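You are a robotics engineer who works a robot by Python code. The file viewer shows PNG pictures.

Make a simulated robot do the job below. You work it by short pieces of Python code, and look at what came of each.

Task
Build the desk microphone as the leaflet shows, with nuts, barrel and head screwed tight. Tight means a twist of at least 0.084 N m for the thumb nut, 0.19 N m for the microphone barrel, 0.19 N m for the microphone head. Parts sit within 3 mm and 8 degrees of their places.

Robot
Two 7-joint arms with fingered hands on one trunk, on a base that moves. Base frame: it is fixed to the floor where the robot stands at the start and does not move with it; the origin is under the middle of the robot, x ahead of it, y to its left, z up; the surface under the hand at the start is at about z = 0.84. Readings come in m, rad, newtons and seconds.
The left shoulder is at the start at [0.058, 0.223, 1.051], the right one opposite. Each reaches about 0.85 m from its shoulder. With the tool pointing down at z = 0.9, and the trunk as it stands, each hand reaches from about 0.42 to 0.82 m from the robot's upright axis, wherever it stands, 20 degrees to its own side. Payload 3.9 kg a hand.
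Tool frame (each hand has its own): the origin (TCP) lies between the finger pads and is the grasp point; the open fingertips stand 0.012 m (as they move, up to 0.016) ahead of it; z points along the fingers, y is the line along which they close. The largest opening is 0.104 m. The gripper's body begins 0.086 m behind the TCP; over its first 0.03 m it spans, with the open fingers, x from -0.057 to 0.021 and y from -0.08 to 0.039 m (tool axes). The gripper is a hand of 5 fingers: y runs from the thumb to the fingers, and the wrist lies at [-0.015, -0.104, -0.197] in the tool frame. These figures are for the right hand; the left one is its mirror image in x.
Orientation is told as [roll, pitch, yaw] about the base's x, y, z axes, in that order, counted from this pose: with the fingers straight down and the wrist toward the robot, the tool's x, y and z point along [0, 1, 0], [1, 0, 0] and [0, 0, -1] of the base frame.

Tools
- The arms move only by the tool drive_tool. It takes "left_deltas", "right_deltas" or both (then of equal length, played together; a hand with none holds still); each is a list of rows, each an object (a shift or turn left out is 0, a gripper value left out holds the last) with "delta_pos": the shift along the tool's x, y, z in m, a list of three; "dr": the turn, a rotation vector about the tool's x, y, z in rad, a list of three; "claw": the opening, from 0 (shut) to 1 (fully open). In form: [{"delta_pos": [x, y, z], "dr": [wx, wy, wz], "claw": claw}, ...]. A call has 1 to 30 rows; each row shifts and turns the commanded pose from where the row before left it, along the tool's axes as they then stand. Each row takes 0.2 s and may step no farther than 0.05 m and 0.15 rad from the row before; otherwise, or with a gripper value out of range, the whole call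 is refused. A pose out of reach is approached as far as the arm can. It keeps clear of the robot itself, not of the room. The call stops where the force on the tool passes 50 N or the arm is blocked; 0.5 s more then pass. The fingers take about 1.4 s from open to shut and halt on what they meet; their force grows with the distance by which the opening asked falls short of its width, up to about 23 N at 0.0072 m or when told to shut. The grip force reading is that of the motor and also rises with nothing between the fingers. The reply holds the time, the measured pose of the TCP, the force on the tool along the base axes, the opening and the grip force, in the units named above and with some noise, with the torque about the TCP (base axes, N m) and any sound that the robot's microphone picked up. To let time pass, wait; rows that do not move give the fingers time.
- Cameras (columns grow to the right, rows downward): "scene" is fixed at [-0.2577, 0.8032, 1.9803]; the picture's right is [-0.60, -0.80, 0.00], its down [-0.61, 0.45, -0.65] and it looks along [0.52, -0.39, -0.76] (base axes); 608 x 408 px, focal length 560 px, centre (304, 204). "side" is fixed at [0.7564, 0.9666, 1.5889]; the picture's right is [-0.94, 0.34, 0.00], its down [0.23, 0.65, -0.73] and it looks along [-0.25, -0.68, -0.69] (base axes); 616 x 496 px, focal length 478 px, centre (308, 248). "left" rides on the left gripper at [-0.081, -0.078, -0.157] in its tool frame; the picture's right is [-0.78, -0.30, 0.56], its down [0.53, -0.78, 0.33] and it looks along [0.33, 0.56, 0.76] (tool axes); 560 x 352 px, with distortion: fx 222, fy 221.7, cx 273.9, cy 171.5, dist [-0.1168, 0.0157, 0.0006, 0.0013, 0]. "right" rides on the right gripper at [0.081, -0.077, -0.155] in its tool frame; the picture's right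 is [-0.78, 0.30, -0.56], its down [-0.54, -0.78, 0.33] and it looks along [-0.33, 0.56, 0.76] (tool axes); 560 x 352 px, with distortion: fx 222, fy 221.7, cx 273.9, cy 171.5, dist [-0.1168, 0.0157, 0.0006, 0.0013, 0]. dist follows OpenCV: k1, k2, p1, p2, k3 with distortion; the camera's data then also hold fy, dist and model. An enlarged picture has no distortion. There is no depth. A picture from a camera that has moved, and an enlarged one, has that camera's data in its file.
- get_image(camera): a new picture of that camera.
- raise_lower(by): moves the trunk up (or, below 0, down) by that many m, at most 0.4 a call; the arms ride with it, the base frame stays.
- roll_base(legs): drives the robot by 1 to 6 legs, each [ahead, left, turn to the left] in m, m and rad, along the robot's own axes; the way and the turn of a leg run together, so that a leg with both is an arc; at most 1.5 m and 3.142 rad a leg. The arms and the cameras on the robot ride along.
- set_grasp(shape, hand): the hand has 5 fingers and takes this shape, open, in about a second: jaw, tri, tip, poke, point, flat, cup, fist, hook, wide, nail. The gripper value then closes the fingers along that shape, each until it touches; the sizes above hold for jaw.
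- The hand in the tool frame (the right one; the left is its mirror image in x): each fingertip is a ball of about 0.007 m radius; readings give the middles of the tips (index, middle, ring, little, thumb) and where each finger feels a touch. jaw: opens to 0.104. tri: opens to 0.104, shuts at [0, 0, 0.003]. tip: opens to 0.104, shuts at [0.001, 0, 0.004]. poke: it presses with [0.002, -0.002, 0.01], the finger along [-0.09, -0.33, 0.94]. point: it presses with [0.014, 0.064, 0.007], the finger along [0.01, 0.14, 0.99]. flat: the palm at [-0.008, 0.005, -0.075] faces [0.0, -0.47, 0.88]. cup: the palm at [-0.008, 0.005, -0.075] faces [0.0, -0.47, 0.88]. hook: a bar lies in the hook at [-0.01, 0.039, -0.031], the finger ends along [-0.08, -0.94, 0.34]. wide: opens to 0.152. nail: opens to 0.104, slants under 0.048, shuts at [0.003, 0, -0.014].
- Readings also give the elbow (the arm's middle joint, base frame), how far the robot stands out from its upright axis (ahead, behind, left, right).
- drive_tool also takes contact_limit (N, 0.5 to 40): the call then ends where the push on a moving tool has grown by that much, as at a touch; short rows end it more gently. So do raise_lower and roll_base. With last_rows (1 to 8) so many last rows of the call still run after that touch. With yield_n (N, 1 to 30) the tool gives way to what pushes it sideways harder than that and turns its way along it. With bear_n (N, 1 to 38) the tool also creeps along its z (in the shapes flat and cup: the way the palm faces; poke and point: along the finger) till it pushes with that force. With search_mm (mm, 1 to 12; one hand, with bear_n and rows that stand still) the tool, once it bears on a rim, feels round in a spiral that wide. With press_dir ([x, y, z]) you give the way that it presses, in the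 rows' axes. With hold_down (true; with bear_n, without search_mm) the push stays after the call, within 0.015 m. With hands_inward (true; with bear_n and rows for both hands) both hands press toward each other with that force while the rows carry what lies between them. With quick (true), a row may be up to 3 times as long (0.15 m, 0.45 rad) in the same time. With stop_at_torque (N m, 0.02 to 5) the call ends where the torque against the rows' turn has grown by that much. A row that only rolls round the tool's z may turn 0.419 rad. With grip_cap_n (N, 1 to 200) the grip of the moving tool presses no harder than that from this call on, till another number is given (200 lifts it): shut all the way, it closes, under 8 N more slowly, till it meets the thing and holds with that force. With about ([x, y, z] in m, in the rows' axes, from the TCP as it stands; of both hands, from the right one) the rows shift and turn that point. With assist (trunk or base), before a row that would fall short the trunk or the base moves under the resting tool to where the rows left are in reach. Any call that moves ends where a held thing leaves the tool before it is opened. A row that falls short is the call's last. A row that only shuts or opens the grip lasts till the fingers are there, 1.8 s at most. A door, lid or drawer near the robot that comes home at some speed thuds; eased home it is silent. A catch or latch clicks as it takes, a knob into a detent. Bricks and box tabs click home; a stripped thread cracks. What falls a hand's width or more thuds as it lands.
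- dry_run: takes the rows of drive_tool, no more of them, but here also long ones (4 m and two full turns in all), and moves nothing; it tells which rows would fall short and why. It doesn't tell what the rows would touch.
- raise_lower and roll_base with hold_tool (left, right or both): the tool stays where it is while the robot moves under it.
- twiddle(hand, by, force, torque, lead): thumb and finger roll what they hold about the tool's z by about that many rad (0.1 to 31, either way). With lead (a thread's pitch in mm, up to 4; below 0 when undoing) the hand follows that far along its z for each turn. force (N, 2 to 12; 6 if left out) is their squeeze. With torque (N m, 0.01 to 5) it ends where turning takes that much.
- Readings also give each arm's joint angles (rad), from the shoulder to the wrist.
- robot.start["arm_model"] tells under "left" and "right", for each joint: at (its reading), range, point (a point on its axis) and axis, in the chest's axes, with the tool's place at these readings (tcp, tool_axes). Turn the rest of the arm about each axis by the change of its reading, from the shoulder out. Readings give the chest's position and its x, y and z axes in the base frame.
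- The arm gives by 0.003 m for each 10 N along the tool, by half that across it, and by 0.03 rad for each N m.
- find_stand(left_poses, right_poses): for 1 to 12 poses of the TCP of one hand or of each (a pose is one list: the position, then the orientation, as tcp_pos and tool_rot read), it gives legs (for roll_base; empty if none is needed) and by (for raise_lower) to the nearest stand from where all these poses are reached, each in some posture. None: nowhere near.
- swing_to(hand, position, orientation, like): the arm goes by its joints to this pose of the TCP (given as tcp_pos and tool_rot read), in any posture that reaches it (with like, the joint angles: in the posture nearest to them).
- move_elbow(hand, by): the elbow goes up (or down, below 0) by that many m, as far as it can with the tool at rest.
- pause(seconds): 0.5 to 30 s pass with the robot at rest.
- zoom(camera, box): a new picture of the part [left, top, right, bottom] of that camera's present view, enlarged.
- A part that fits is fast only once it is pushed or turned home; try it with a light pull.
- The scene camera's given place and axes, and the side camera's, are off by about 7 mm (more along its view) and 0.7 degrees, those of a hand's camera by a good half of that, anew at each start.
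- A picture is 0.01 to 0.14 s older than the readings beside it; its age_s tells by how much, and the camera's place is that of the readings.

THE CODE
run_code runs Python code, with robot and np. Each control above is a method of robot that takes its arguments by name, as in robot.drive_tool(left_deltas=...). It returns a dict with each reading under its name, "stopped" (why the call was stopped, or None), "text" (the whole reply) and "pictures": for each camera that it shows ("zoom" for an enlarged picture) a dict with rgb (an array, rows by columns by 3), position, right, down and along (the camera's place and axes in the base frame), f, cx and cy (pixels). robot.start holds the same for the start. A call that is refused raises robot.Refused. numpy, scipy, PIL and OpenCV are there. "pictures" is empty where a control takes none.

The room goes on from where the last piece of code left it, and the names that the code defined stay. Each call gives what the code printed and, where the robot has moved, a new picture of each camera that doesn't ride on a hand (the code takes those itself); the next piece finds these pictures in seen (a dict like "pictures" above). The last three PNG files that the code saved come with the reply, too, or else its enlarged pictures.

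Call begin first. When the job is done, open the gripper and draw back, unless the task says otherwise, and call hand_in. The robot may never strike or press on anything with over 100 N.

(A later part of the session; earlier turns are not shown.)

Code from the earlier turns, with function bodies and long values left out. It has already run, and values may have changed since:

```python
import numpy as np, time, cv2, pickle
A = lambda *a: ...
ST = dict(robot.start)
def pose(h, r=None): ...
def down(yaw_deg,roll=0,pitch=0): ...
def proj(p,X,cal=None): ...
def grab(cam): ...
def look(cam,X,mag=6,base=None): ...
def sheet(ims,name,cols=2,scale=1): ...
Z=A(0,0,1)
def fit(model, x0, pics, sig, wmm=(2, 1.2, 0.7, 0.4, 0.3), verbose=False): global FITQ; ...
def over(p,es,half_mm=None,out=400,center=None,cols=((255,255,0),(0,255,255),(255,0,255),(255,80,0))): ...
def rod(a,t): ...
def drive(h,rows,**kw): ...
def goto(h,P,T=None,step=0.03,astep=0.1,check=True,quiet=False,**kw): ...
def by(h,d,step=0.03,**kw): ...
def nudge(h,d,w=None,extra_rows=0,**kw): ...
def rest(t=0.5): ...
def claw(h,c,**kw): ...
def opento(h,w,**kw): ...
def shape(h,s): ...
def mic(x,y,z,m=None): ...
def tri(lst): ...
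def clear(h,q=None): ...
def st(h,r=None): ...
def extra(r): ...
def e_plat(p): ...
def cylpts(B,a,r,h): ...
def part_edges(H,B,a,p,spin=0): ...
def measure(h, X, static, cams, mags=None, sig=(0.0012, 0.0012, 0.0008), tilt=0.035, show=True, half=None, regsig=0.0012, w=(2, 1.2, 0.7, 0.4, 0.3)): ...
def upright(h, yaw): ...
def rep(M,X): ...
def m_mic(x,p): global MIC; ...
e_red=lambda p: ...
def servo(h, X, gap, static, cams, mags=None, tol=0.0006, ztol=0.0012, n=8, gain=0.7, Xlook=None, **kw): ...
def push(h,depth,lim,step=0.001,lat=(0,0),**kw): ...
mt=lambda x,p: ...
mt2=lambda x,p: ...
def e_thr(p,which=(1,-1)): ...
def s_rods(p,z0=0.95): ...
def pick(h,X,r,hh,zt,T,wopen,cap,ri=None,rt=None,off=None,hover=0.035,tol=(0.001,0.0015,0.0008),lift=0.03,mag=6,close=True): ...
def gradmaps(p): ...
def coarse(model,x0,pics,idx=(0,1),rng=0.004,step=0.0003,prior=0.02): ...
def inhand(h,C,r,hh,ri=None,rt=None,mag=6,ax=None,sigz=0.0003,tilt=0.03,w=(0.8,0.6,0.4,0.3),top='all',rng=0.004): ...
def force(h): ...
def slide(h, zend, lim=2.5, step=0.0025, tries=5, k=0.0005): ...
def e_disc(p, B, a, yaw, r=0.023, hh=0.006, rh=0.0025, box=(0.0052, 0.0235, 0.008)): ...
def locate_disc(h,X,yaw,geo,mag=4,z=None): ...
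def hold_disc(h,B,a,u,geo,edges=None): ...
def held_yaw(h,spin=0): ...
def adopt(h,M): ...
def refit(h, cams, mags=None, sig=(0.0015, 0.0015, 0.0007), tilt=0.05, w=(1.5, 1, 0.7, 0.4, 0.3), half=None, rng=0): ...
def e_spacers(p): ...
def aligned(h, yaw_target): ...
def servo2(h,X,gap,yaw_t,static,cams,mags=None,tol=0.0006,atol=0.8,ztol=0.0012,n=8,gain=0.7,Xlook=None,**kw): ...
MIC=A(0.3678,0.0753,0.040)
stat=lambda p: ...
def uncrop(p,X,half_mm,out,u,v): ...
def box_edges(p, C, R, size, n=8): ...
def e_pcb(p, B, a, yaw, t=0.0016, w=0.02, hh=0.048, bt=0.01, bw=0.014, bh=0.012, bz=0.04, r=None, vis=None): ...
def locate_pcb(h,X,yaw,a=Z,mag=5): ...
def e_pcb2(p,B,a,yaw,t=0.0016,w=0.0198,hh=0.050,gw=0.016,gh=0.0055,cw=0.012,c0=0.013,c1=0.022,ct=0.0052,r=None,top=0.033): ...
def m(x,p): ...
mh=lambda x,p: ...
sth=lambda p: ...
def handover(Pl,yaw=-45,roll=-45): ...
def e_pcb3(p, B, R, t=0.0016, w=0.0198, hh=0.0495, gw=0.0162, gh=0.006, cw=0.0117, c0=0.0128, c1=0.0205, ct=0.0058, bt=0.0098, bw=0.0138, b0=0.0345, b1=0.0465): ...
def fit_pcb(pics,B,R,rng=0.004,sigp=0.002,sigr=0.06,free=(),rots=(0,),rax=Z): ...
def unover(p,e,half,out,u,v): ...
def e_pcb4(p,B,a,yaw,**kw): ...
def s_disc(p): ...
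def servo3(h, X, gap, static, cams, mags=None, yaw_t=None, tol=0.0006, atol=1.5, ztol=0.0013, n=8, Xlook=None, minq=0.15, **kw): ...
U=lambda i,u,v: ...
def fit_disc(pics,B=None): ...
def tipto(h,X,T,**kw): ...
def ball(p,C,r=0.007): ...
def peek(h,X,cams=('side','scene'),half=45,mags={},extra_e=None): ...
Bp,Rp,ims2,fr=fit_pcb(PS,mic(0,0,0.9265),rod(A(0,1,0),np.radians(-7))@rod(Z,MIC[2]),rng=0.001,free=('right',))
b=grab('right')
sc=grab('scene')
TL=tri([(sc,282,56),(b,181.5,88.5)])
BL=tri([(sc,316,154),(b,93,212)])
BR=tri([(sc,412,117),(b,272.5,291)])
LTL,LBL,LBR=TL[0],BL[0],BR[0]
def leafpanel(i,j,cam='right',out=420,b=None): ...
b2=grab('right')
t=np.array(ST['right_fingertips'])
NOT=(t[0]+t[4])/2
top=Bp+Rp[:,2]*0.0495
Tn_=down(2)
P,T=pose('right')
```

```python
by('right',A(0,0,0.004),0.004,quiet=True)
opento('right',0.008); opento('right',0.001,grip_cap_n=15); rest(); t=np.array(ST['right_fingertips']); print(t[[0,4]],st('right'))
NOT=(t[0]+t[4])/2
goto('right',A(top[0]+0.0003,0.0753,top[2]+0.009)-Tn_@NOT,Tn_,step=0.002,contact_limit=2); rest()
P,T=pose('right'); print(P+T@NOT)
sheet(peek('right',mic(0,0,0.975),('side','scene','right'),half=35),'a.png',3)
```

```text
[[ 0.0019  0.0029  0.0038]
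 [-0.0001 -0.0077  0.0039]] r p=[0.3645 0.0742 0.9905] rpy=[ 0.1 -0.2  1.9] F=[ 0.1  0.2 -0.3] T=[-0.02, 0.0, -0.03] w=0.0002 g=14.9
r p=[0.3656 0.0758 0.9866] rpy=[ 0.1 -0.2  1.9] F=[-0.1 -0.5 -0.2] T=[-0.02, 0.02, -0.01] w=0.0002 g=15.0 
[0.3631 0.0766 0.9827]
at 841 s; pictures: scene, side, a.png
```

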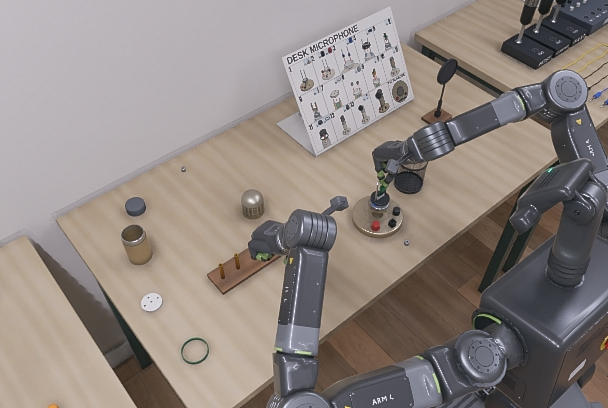

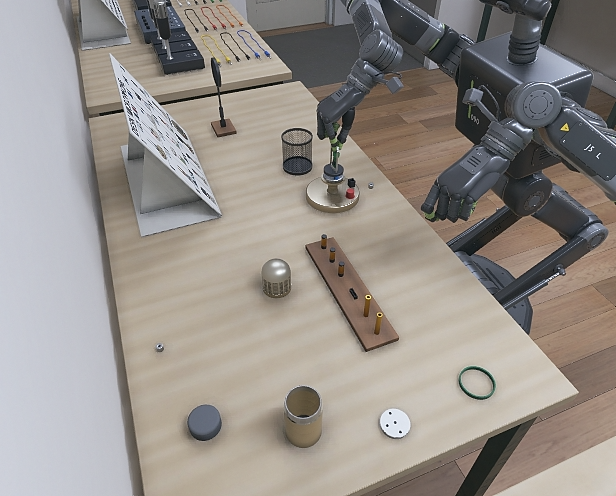

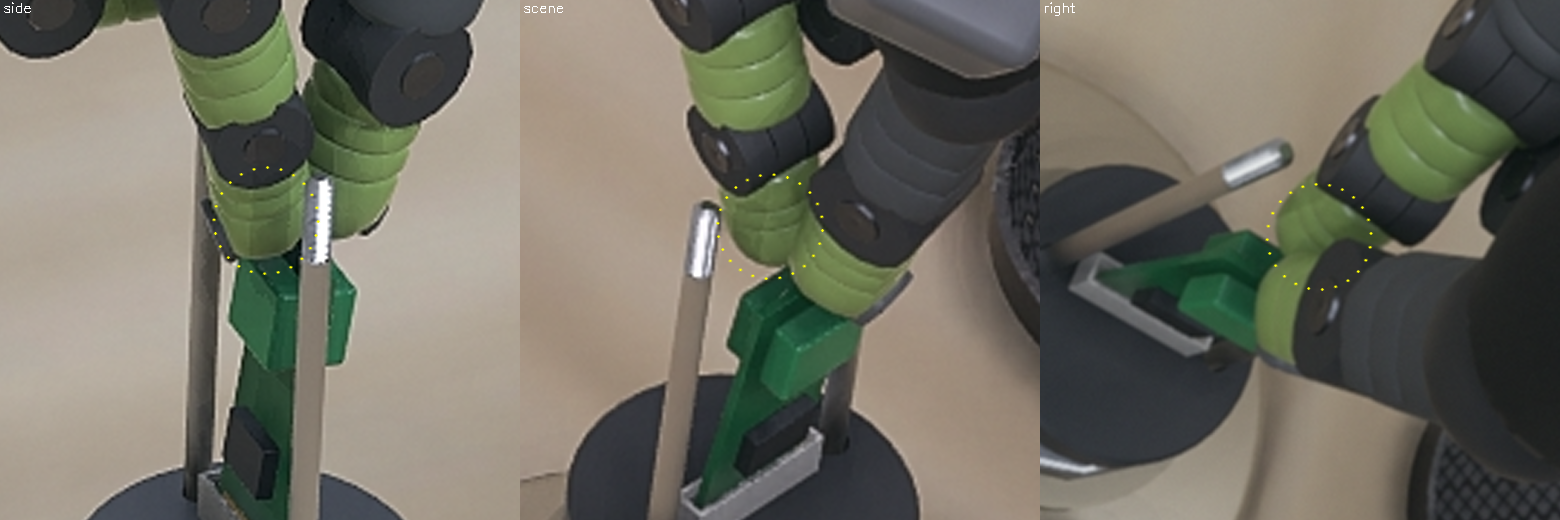

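```python
by('right',A(-0.001,-0.0005,0.003),0.004,quiet=True)
opento('right',0.009); opento('right',0.0035); rest(); t=np.array(ST['right_fingertips']); print(t[[0,4]],st('right'))
NOT=(t[0]+t[4])/2
P,T=pose('right'); print(P+T@NOT)
sheet(peek('right',mic(0,0,0.975),('side','scene','right'),half=35),'a.png',3)
```

```text
[[ 0.0008  0.0087  0.0039]
 [ 0.0001 -0.0092  0.0035]] r p=[0.3642 0.0759 0.9902] rpy=[ 0.1 -0.2  1.9] F=[-0.   0.1  0. ] T=[-0.01, 0.01, 0.01] w=0.0027 g=0.1
[0.3639 0.0763 0.9865]
at 847 s; pictures: scene, side, a.png
```

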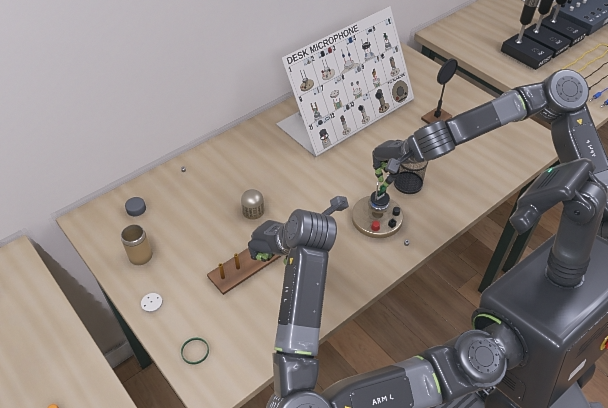

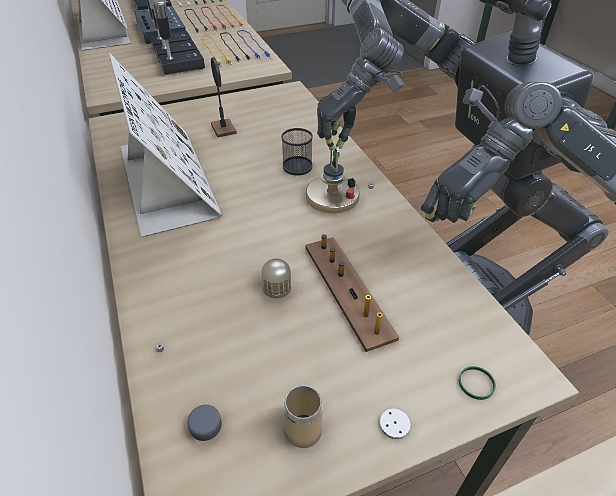

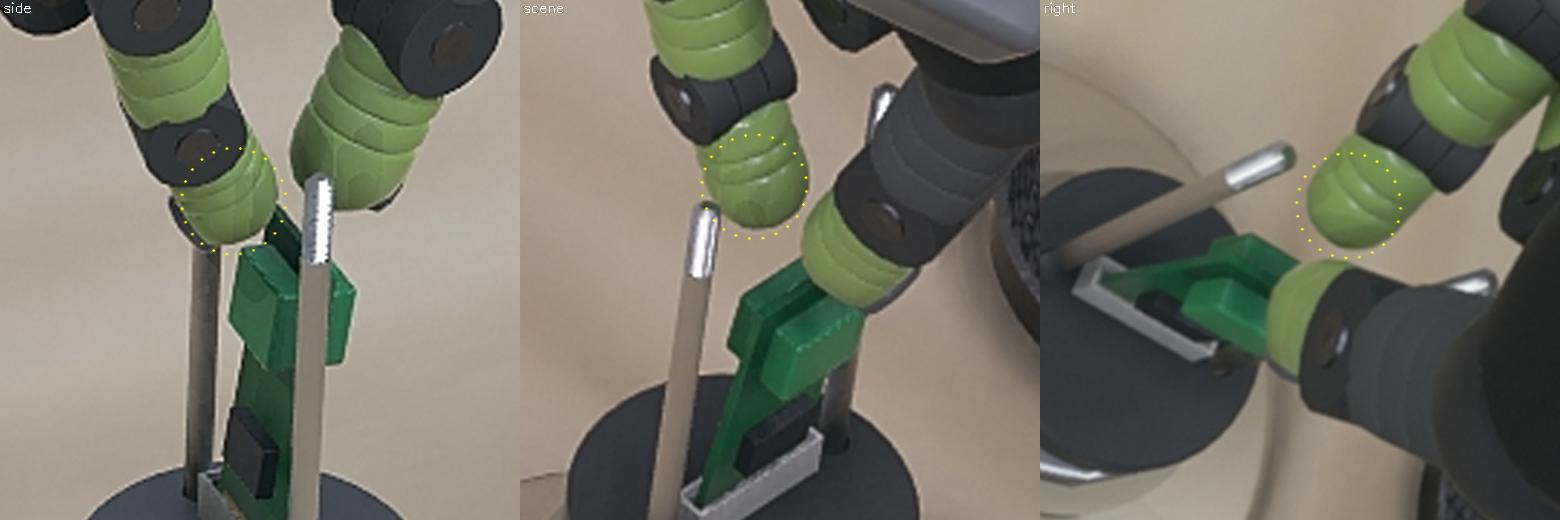

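```python
nudge('right',A(-0.0024,-0.0008,-0.002)); rest(); P,T=pose('right'); print(P+T@NOT)
s=push('right',0.0055,1.5); P,T=pose('right'); c=P+T@NOT; print(c,ST.get('right_touch'))
ims=peek('right',mic(0,0,0.965),('side','scene','right'),half=40)
by('right',A(0.3676-c[0],0.0753-c[1],0.0003),0.001,contact_limit=3); rest(); P,T=pose('right'); c=P+T@NOT; print(c,ST.get('right_touch'))
ims+=peek('right',mic(0,0,0.965),('side','scene','right'),half=40)
sheet(ims,'a.png',3)
```

```text
[0.361  0.0749 0.9839]
r p=[0.3599 0.0729 0.9816] rpy=[ 0.1 -0.2  1.9] F=[ 0.1 -0.1  0.5] T=[0.0, 0.03, 0.0] w=0.0027 g=0.1 | None 
[0.3596 0.0733 0.9779] None
r p=[0.3695 0.0755 0.9834] rpy=[ 0.1 -0.2  1.9] F=[0.4 0.6 0.7] T=[0.01, 0.03, 0.0] w=0.0027 g=0.0 
[0.3691 0.0759 0.9796] None
at 853 s; pictures: scene, side, a.png
```

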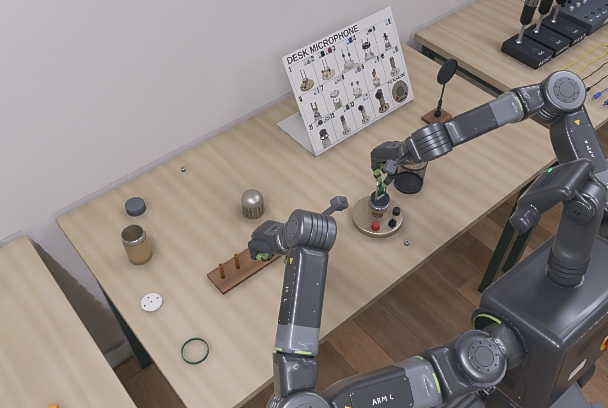

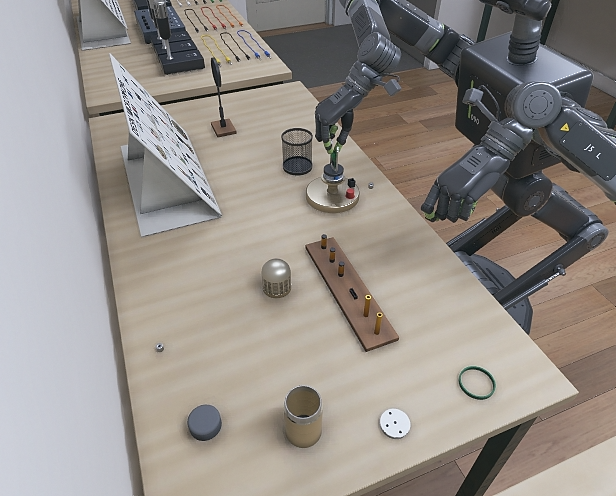

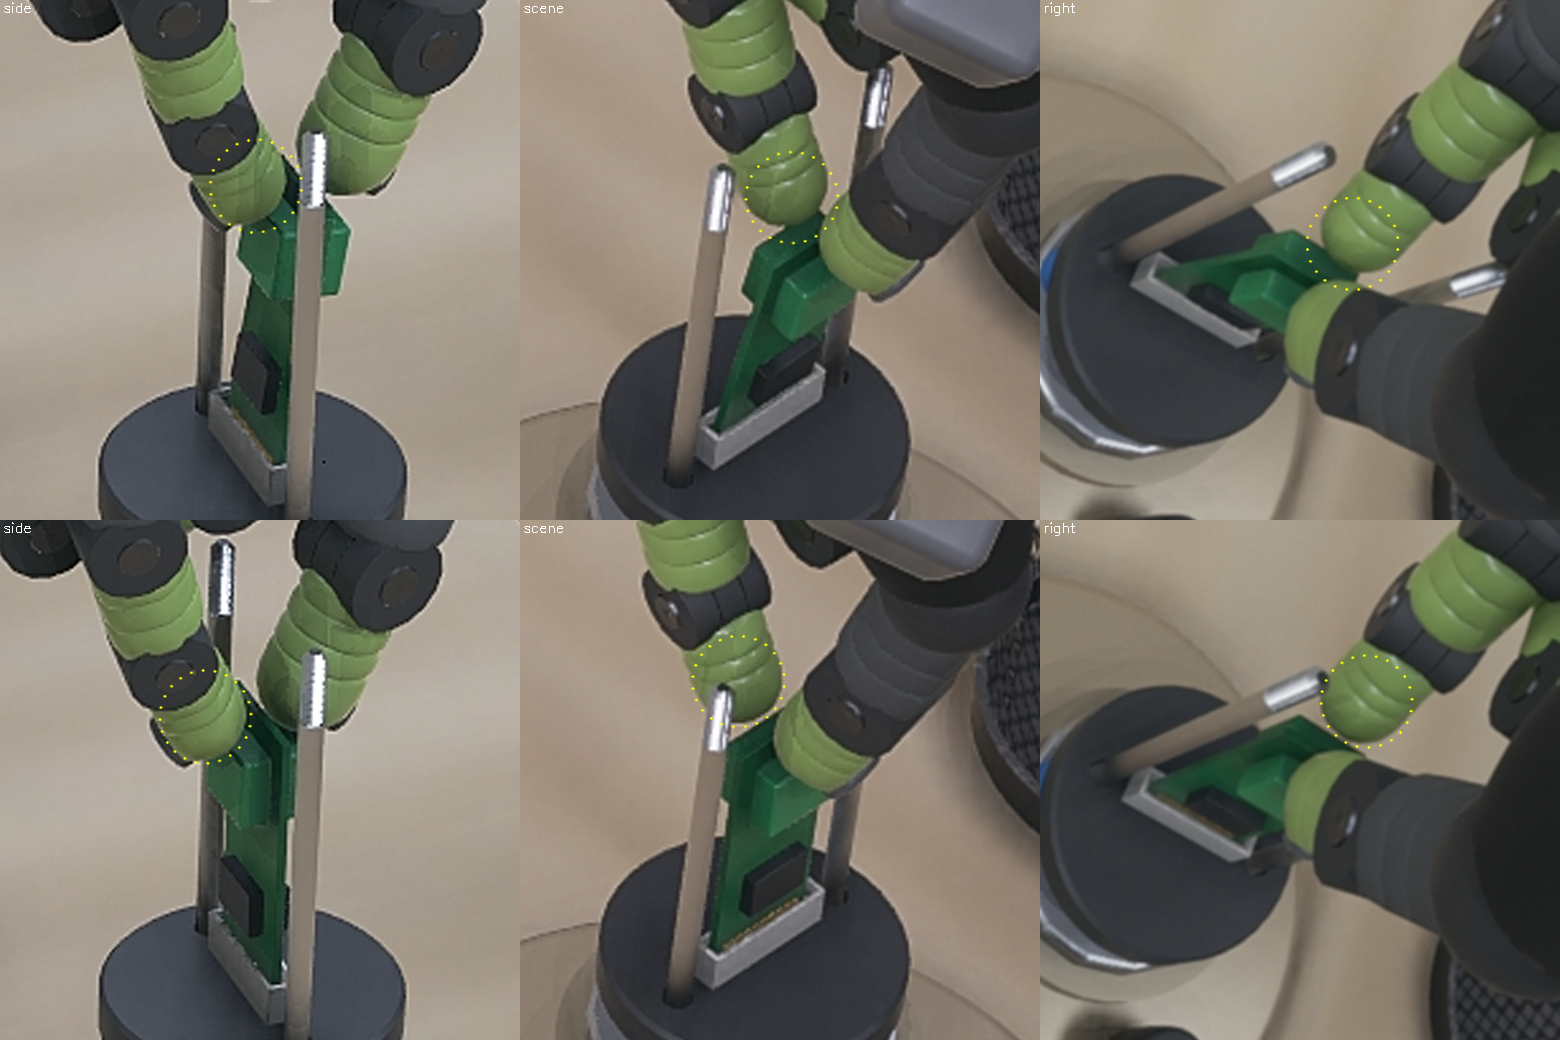

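```python
def pcbnow(cams=('side','scene'),t0=(0,)):
    X=mic(0,0,0.952); PS=[look(c,X,6 if c in('side','scene') else 4) for c in cams]
    B,R,ims,fr=fit_pcb(PS,mic(0,0,0.9265),rod(Z,MIC[2]),rng=0,sigp=0.001,sigr=0.03,free=tuple(c for c in cams if c in('left','right')),rots=t0,rax=A(0,1,0))
    print(' pcb mid',((B+R[:,2]*0.025-mic(0,0,0.9515))*1000).round(1),'bottom z',B[2].round(4),'tilt',np.degrees(R[:2,2]).round(1)); return ims
ims=pcbnow()
nudge('right',A(-0.0006,-0.0003,0))
s=push('right',0.005,2,step=0.0007); P,T=pose('right'); print(P+T@NOT,ST.get('right_touch'))
for k in range(6):
    F=force('right')
    if F[2]>7 or np.linalg.norm(F[:2])>2.5: break
    r=nudge('right',A(0,0,-0.0008),extra_rows=2); print(st('right'),extra(r))
print(ST.get('right_touch'))
ims+=pcbnow(); sheet(ims,'a.png',4)
```

```text
pcb q [0.47, 0.43] free []
 pcb mid [ 0.3 -0.1 -1.2] bottom z 0.9253 tilt [ 0.1 -0.4]
r p=[0.3677 0.076  0.9813] rpy=[ 0.1 -0.2  1.9] F=[-0.7 -0.3  2.5] T=[0.0, 0.02, 0.03] w=0.0004 g=0.0 | stopped in row 7 (right hand): touch 
[0.3674 0.0764 0.9776] [None, None, None, None, [0.0001, -0.007, 0.0104]]
r p=[0.3677 0.076  0.9808] rpy=[ 0.1 -0.2  1.9] F=[-0.  -0.   1.1] T=[0.0, 0.03, 0.0] w=0.004 g=0.0 
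r p=[0.3677 0.0757 0.9803] rpy=[ 0.1 -0.2  1.9] F=[-0.  -0.   2.4] T=[0.04, 0.01, 0.01] w=0.006 g=1.7 
r p=[0.3678 0.0754 0.9808] rpy=[ 0.2 -0.2  1.9] F=[ 0.2 -0.2  4.8] T=[0.01, 0.03, 0.04] w=0.004 g=5.0 
r p=[0.3678 0.0754 0.9811] rpy=[ 0.2 -0.2  1.9] F=[0.6 0.6 5.6] T=[0.0, 0.02, 0.01] w=0.0034 g=0.8 
r p=[0.3687 0.0748 0.982 ] rpy=[ 0.1 -0.5  1.8] F=[-0.1 -0.4  8.4] T=[0.01, 0.02, 0.0] w=0.0012 g=0.8 
[[0.0023, 0.0047, 0.0087], None, None, None, [0.0005, -0.0048, 0.0088]]
 pcb q [0.41, 0.44] free []
 pcb mid [ 0.6  0.6 -0.4] bottom z 0.9261 tilt [-0.3  2.4]
at 861 s; pictures: scene, side, a.png
```

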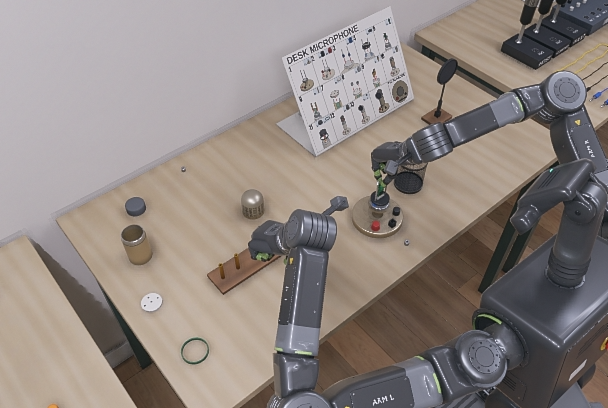

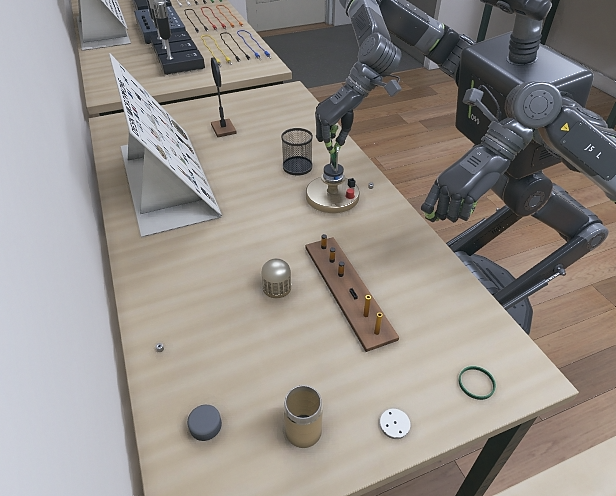

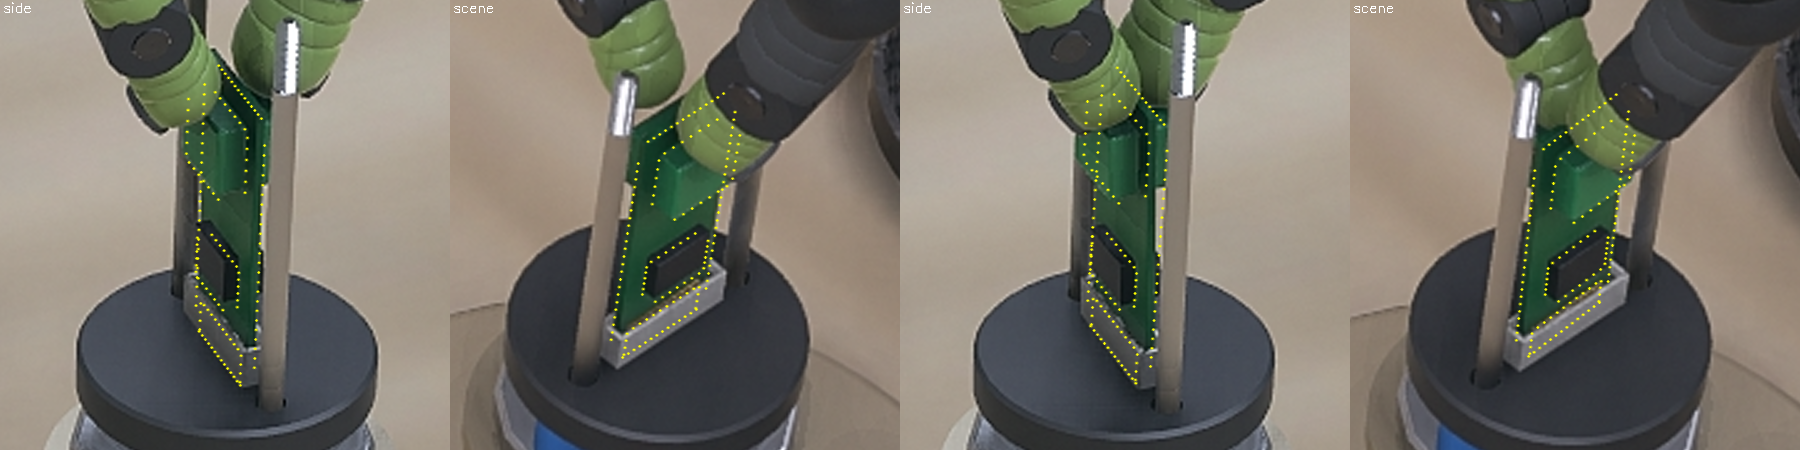

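```python
for k in range(6):
    F=force('right')
    if F[2]>14.5 or np.linalg.norm(F[:2])>3.5: break
    r=nudge('right',A(0,0,-0.0008),extra_rows=2); print(st('right'),extra(r))
print(ST.get('right_touch'))
ims=pcbnow(); sheet(ims,'a.png',4)
```

```text
r p=[0.3692 0.075  0.9819] rpy=[ 0.1 -0.5  1.8] F=[-0.5 -1.2 10.2] T=[0.0, 0.07, -0.02] w=0.0012 g=0.3 
r p=[0.3691 0.0749 0.9819] rpy=[ 0.2 -0.5  2. ] F=[-0.6 -0.2 11. ] T=[0.04, 0.0, 0.01] w=0.0012 g=0.7 
r p=[0.3688 0.0746 0.9821] rpy=[ 0.3 -0.1  2. ] F=[-0.6  0.3 12.6] T=[-0.03, 0.03, 0.0] w=0.0012 g=0.4 
r p=[0.3685 0.0746 0.9821] rpy=[ 0.4 -0.1  1.9] F=[-0.6  0.3 13.4] T=[0.01, 0.01, -0.01] w=0.0012 g=0.2 
r p=[0.3685 0.0746 0.9821] rpy=[ 0.4 -0.1  1.9] F=[-1.2  0.1 14. ] T=[-0.02, 0.04, 0.0] w=0.0012 g=1.0 
r p=[0.3683 0.0747 0.982 ] rpy=[ 0.4 -0.2  1.9] F=[-0.7  0.5 15.6] T=[0.0, 0.02, 0.04] w=0.0012 g=0.4 
[[0.002, 0.0046, 0.0095], None, None, None, [0.0006, -0.0049, 0.0084]]
 pcb q [0.36, 0.44] free []
 pcb mid [ 0.6  0.5 -0.4] bottom z 0.9261 tilt [-0.2  2.5]
at 865 s; pictures: scene, side, a.png
```

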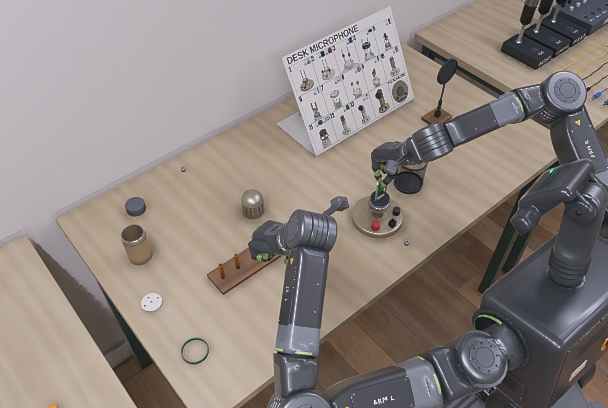

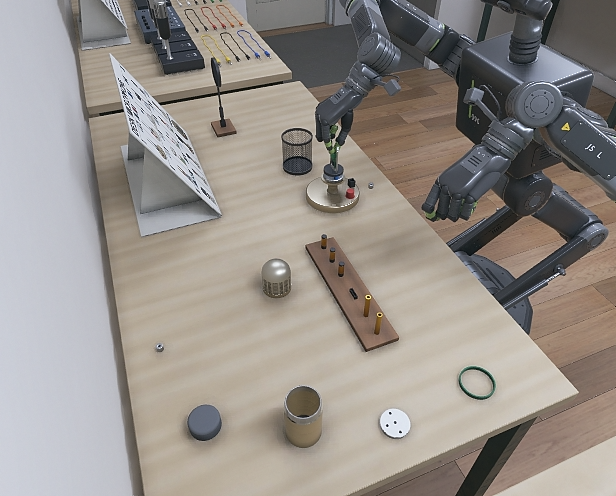

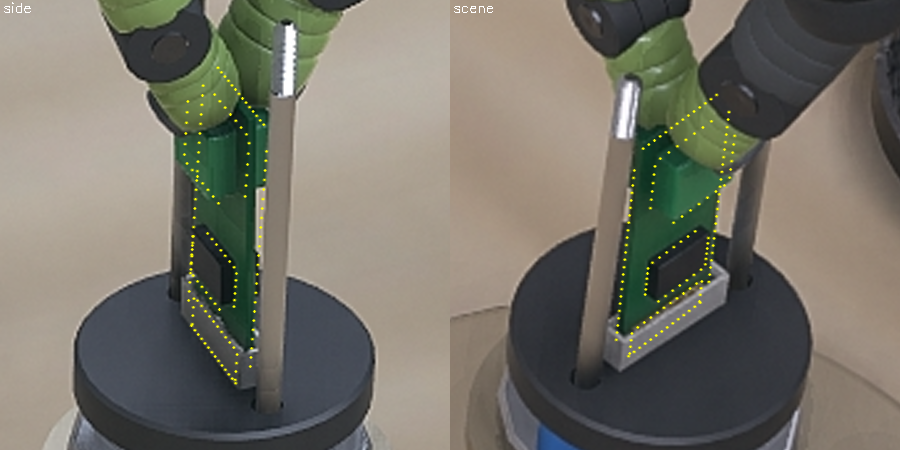

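```python
for k in range(14):
    F=force('right')
    if F[2]<1.5: break
    r=nudge('right',A(0,0,0.0008),extra_rows=2)
print(st('right'),ST.get('right_touch')); t=np.array(ST['right_fingertips']); P,T=pose('right'); print(P+T@((t[0]+t[4])/2))
def pcbnow(cams=('side','scene'),t0=(0,3,-3)):
    X=mic(0,0,0.952); PS=[look(c,X,6 if c in('side','scene') else 4) for c in cams]; PS=[p for p in PS if p]
    free=[c for c in cams if c in('left','right')]
    def m(x,p):
        R=rod(Z,MIC[2]+x[4])@rod(A(0,1,0),x[3]); return e_pcb3(p,mic(x[0],x[1],0.9265+x[2])+(x[5:8] if p['cam'] in free else 0),R,bt=0.0116,bw=0.0136)
    best=None
    for t in t0:
        x=np.zeros(8); x[3]=np.radians(t)
        x=fit(m,x,PS,[0.0006,0.0006,0.0006,0.04,0.02,0.001,0.001,0.001],(1.5,1,0.7,0.4,0.3))
        if best is None or sum(FITQ)>sum(best[0]): best=(list(FITQ),x)
    q,x=best; print(' pcb bottom',(x[:3]*1000).round(1),'lean to +x',np.degrees(x[3]).round(1),'yaw',np.degrees(x[4]).round(1),q)
    global PCBX; PCBX=x
    return [over(p,m(x,p),34,450) for p in PS]
ims=pcbnow(); sheet(ims,'a.png',4)
```

```text
r p=[0.3685 0.0742 0.9809] rpy=[0.1 0.2 2. ] F=[-0.2  0.3  1.3] T=[-0.03, 0.0, -0.01] w=0.0064 g=0.0 STOP=stopped in row 3 (right hand): the held thing left the tool None
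[0.3683 0.0751 0.9778]
 pcb bottom [-0.2 -0.3  0.8] lean to +x 4.8 yaw -1.1 [0.5, 0.46]
at 874 s; pictures: scene, side, a.png
```

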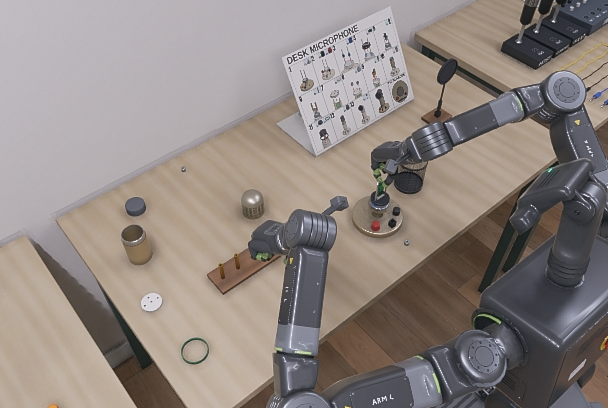

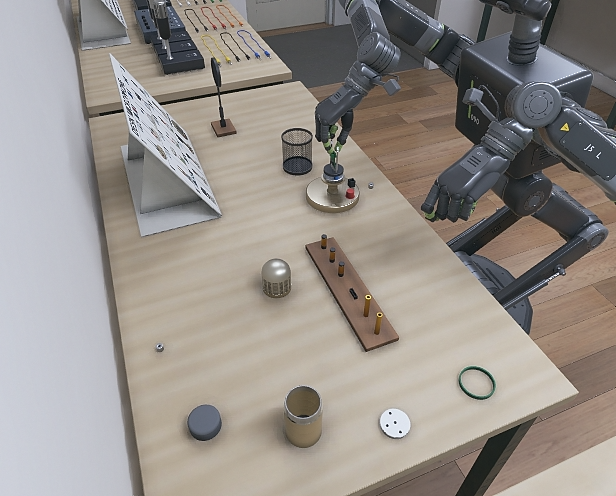

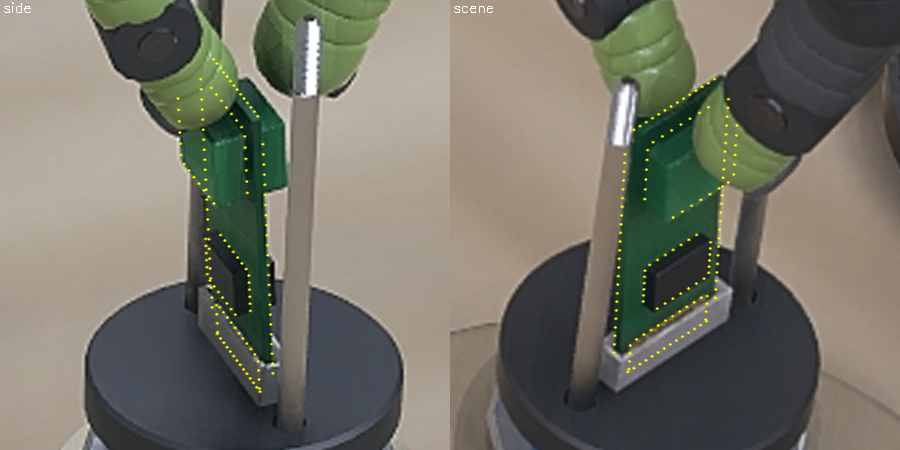

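```python
nudge('right',A(0,0,0.002)); opento('right',0.024); rest()
ims=pcbnow(t0=(0,3,6))
t=np.array(ST['right_fingertips']); NOT=(t[0]+t[4])/2
goto('right',A(0.3680,0.0760,0.9675)-Tn_@NOT,Tn_,step=0.002,contact_limit=2); rest(); P,T=pose('right'); print(P+T@NOT)
claw('right',0,grip_cap_n=2); rest(); print(st('right'),ST.get('right_touch'))
ims+=pcbnow(); sheet(ims,'a.png',4)
```

```text
pcb bottom [-0.4 -0.2  0.5] lean to +x 7.4 yaw -0.5 [0.52, 0.54]
r p=[0.3673 0.076  0.9717] rpy=[0.2 0.3 1.9] F=[ 0.5 -0.6  0.4] T=[0.01, 0.02, -0.01] w=0.0253 g=0.0 
[0.3663 0.0756 0.9683]
r p=[0.3674 0.0761 0.9719] rpy=[0.1 0.3 1.9] F=[ 0.2 -0.4  0.3] T=[-0.03, -0.01, 0.02] w=0.0101 g=1.4 [[0.0004, 0.0062, 0.0033], None, None, None, [-0.0007, -0.0062, 0.0029]]
 pcb bottom [-0.3 -0.5 -1.2] lean to +x 2.7 yaw 0.6 [0.45, 0.43]
at 881 s; pictures: scene, side, a.png
```

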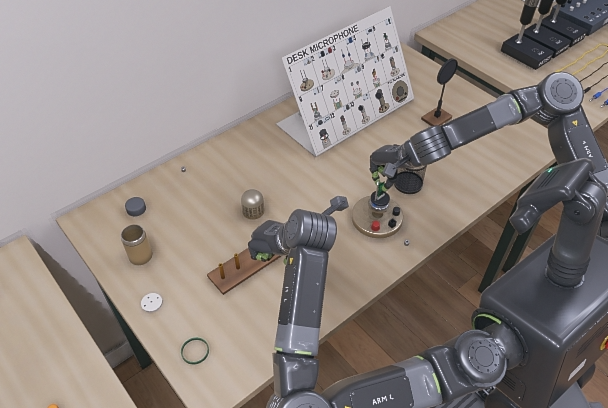

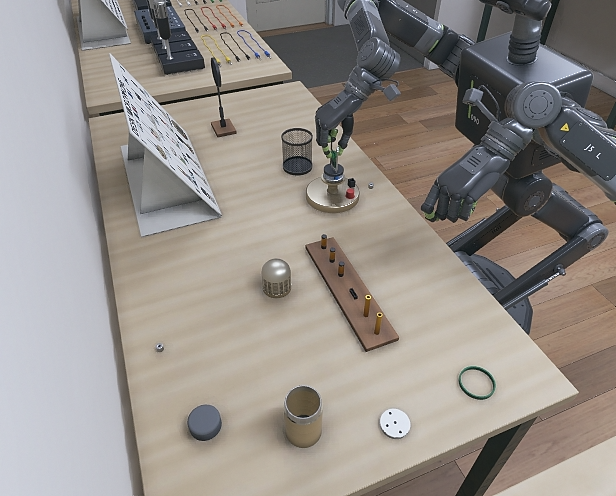

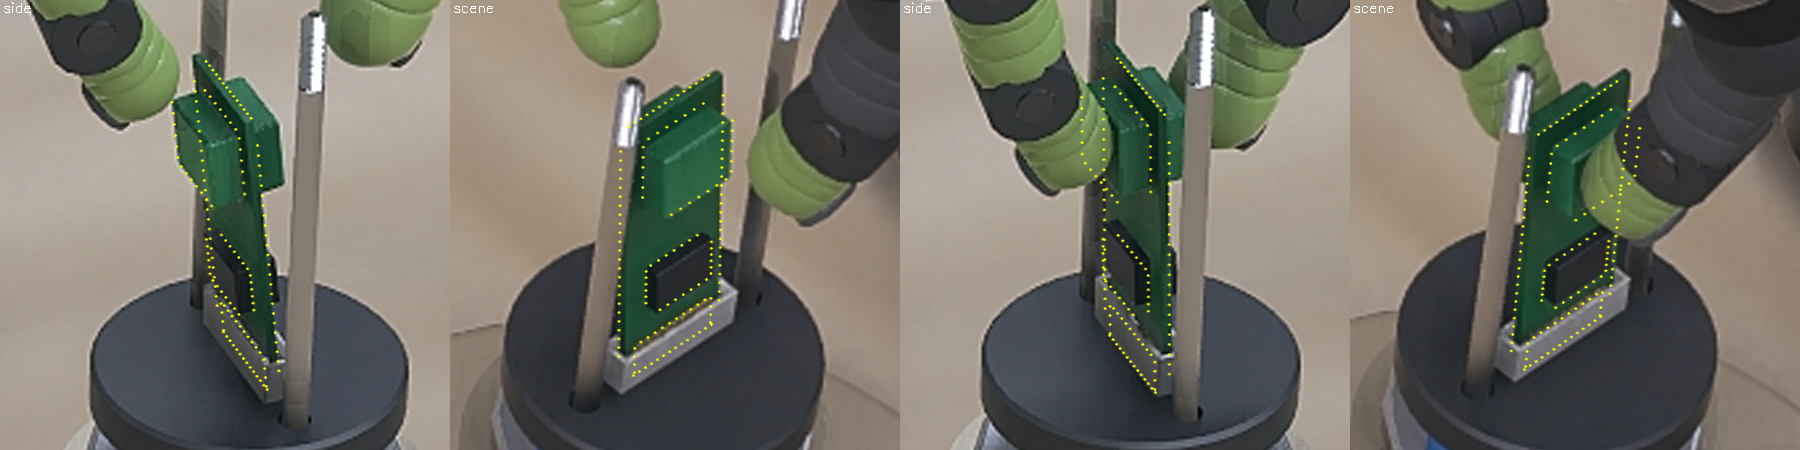

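```python
def pcbnow(cams=('side','scene'),t0=(0,3,-3)):
    X=mic(0,0,0.952); PS=[look(c,X,6 if c in('side','scene') else 4) for c in cams]; PS=[p for p in PS if p]
    free=[c for c in cams if c in('left','right')]
    def m(x,p):
        R=rod(Z,MIC[2]+x[4])@rod(A(0,1,0),x[3]); return e_pcb3(p,mic(x[0],x[1],0.9269+x[2])+(x[5:8] if p['cam'] in free else 0),R,bt=0.0116,bw=0.0136)
    best=None
    for t in t0:
        x=np.zeros(8); x[3]=np.radians(t)
        x=fit(m,x,PS,[0.0005,0.0004,0.00008,0.04,0.015,0.001,0.001,0.001],(1.5,1,0.7,0.4,0.3))
        if best is None or sum(FITQ)>sum(best[0]): best=(list(FITQ),x)
    q,x=best; print(' pcb bottom',(x[:3]*1000).round(1),'lean to +x',np.degrees(x[3]).round(1),'yaw',np.degrees(x[4]).round(1),q)
    global PCBX; PCBX=x
    return [over(p,m(x,p),34,450) for p in PS]
for k in range(5):
    ims=pcbnow()
    if abs(np.degrees(PCBX[3]))<0.7: break
    nudge('right',A(-PCBX[3]*0.04*0.6,0,0)); rest()
print(st('right'))
if abs(np.degrees(PCBX[3]))<1.2:
    drive('right',[{'claw':0.0135/0.104},{},{'claw':0.017/0.104},{},{'claw':0.022/0.104}]); rest(1.0); ims+=pcbnow()
sheet(ims,'a.png',4)
```

```text
pcb bottom [-1.  -0.3 -0. ] lean to +x 4.0 yaw -0.0 [0.47, 0.46]
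 pcb bottom [-0.9 -0.2  0. ] lean to +x 1.6 yaw -0.4 [0.5, 0.45]
 pcb bottom [-0.9 -0.3  0. ] lean to +x 0.5 yaw -0.6 [0.6, 0.49]
r p=[0.3671 0.0767 0.9714] rpy=[0.1 0.3 1.9] F=[ 0.2 -0.3  1. ] T=[0.01, 0.0, -0.04] w=0.0078 g=1.9
 pcb bottom [-0.8 -0.3  0. ] lean to +x -0.0 yaw -0.5 [0.64, 0.57]
at 886 s; pictures: scene, side, a.png
```

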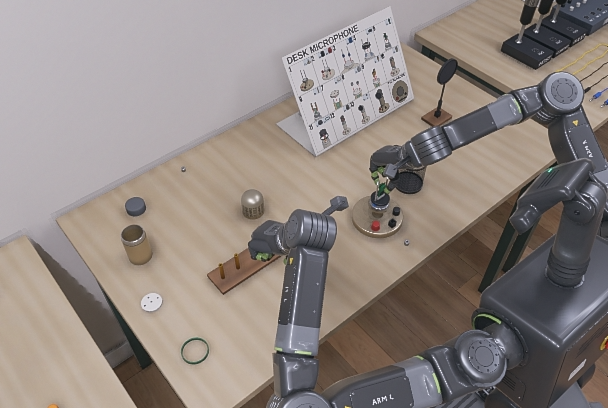

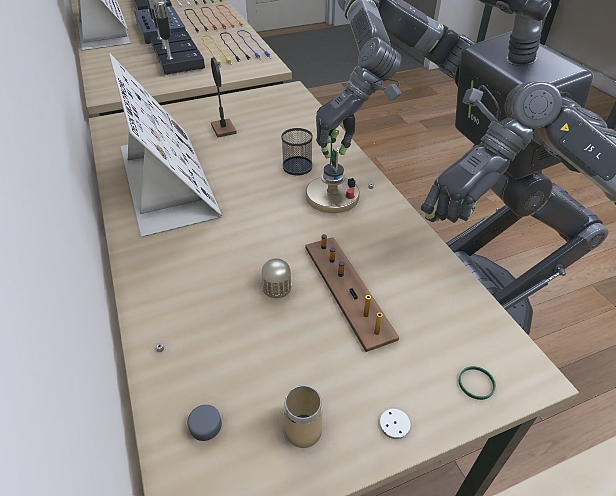

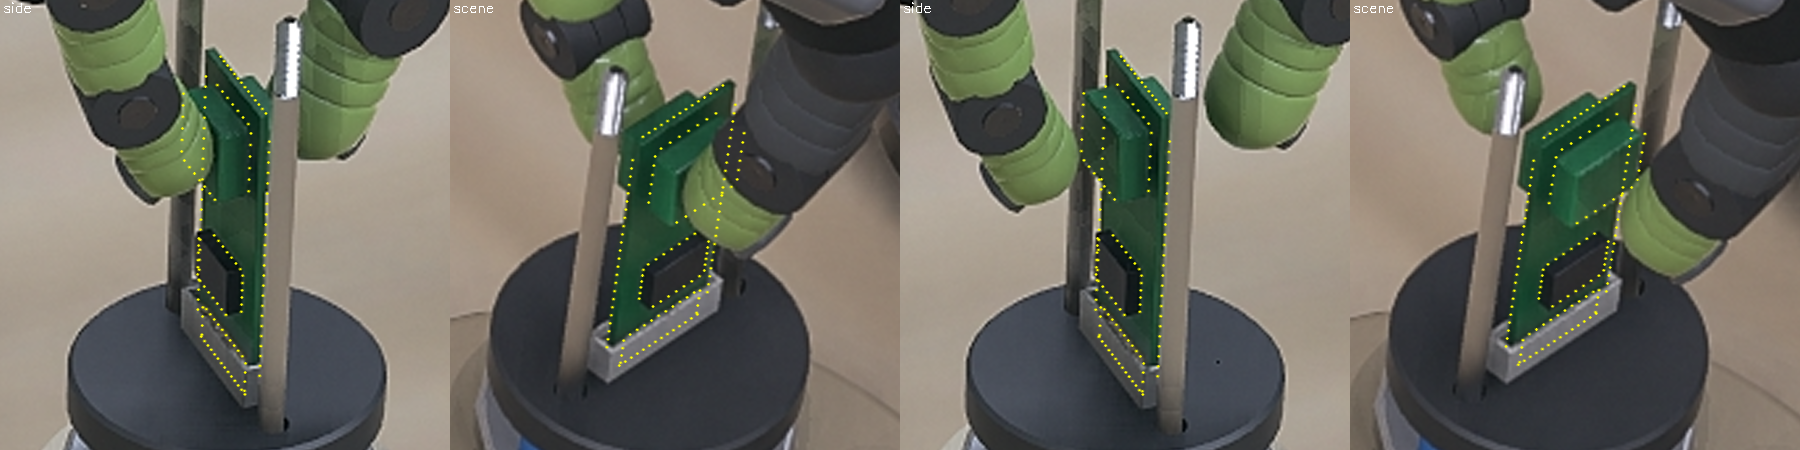

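```python
claw('right',0,grip_cap_n=2); rest(); print(st('right'))
def lean_to(deg,tol=0.6,n=7):
    for k in range(n):
        ims=pcbnow(t0=(0,-3,3)); e=np.radians(deg)-PCBX[3]
        if abs(np.degrees(e))<tol: break
        nudge('right',A(np.clip(e*0.04*0.6,-0.0012,0.0012),0,0)); rest()
    return ims
ims=lean_to(-4.0); print(st('right'))
ims+=lean_to(0.0); print(st('right'))
if abs(np.degrees(PCBX[3]))<1.2:
    drive('right',[{'claw':0.0135/0.104},{},{'claw':0.017/0.104},{},{'claw':0.022/0.104}]); rest(1.0); ims+=pcbnow()
sheet(ims,'a.png',4)
```

```text
r p=[0.3671 0.0768 0.9711] rpy=[0.2 0.2 2. ] F=[-0.3 -0.3 -0.2] T=[-0.01, 0.01, -0.03] w=0.0097 g=1.5
 pcb bottom [0.1 0.3 0. ] lean to +x -3.0 yaw 0.8 [0.42, 0.34]
 pcb bottom [ 0.4  0.1 -0. ] lean to +x -3.3 yaw 0.5 [0.4, 0.41]
 pcb bottom [ 0.4  0.1 -0. ] lean to +x -3.4 yaw 0.4 [0.41, 0.4]
 pcb bottom [-0.8 -0.1 -0.1] lean to +x 0.4 yaw -0.5 [0.36, 0.35]
 pcb bottom [-0.7 -0.3 -0.1] lean to +x 0.2 yaw 0.0 [0.37, 0.3]
 pcb bottom [ 0.9 -0.2  0. ] lean to +x -2.7 yaw 0.2 [0.42, 0.2]
 pcb bottom [ 0.8 -1.2 -0. ] lean to +x -4.0 yaw 0.9 [0.42, 0.22]
r p=[0.3627 0.0754 0.9731] rpy=[0.1 0.2 1.8] F=[ 0.5 -0.   0.2] T=[0.01, -0.04, 0.01] w=0.0098 g=1.9
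 pcb bottom [0.8 0.1 0. ] lean to +x -1.8 yaw 0.6 [0.4, 0.2]
 pcb bottom [ 0.8 -1.1 -0. ] lean to +x -3.9 yaw 0.9 [0.43, 0.2]
 pcb bottom [ 0.6 -0.6 -0. ] lean to +x -2.2 yaw 0.5 [0.46, 0.21]
 pcb bottom [-0.4 -0.2 -0. ] lean to +x 0.5 yaw 2.3 [0.46, 0.21]
r p=[0.3646 0.0754 0.971 ] rpy=[0.  0.2 1.9] F=[-0.2 -0.1  0. ] T=[0.06, 0.0, 0.0] w=0.0098 g=2.0
 pcb bottom [-0.5 -0.6  0. ] lean to +x 0.4 yaw 2.4 [0.57, 0.22]
at 904 s; pictures: scene, side, a.png
```

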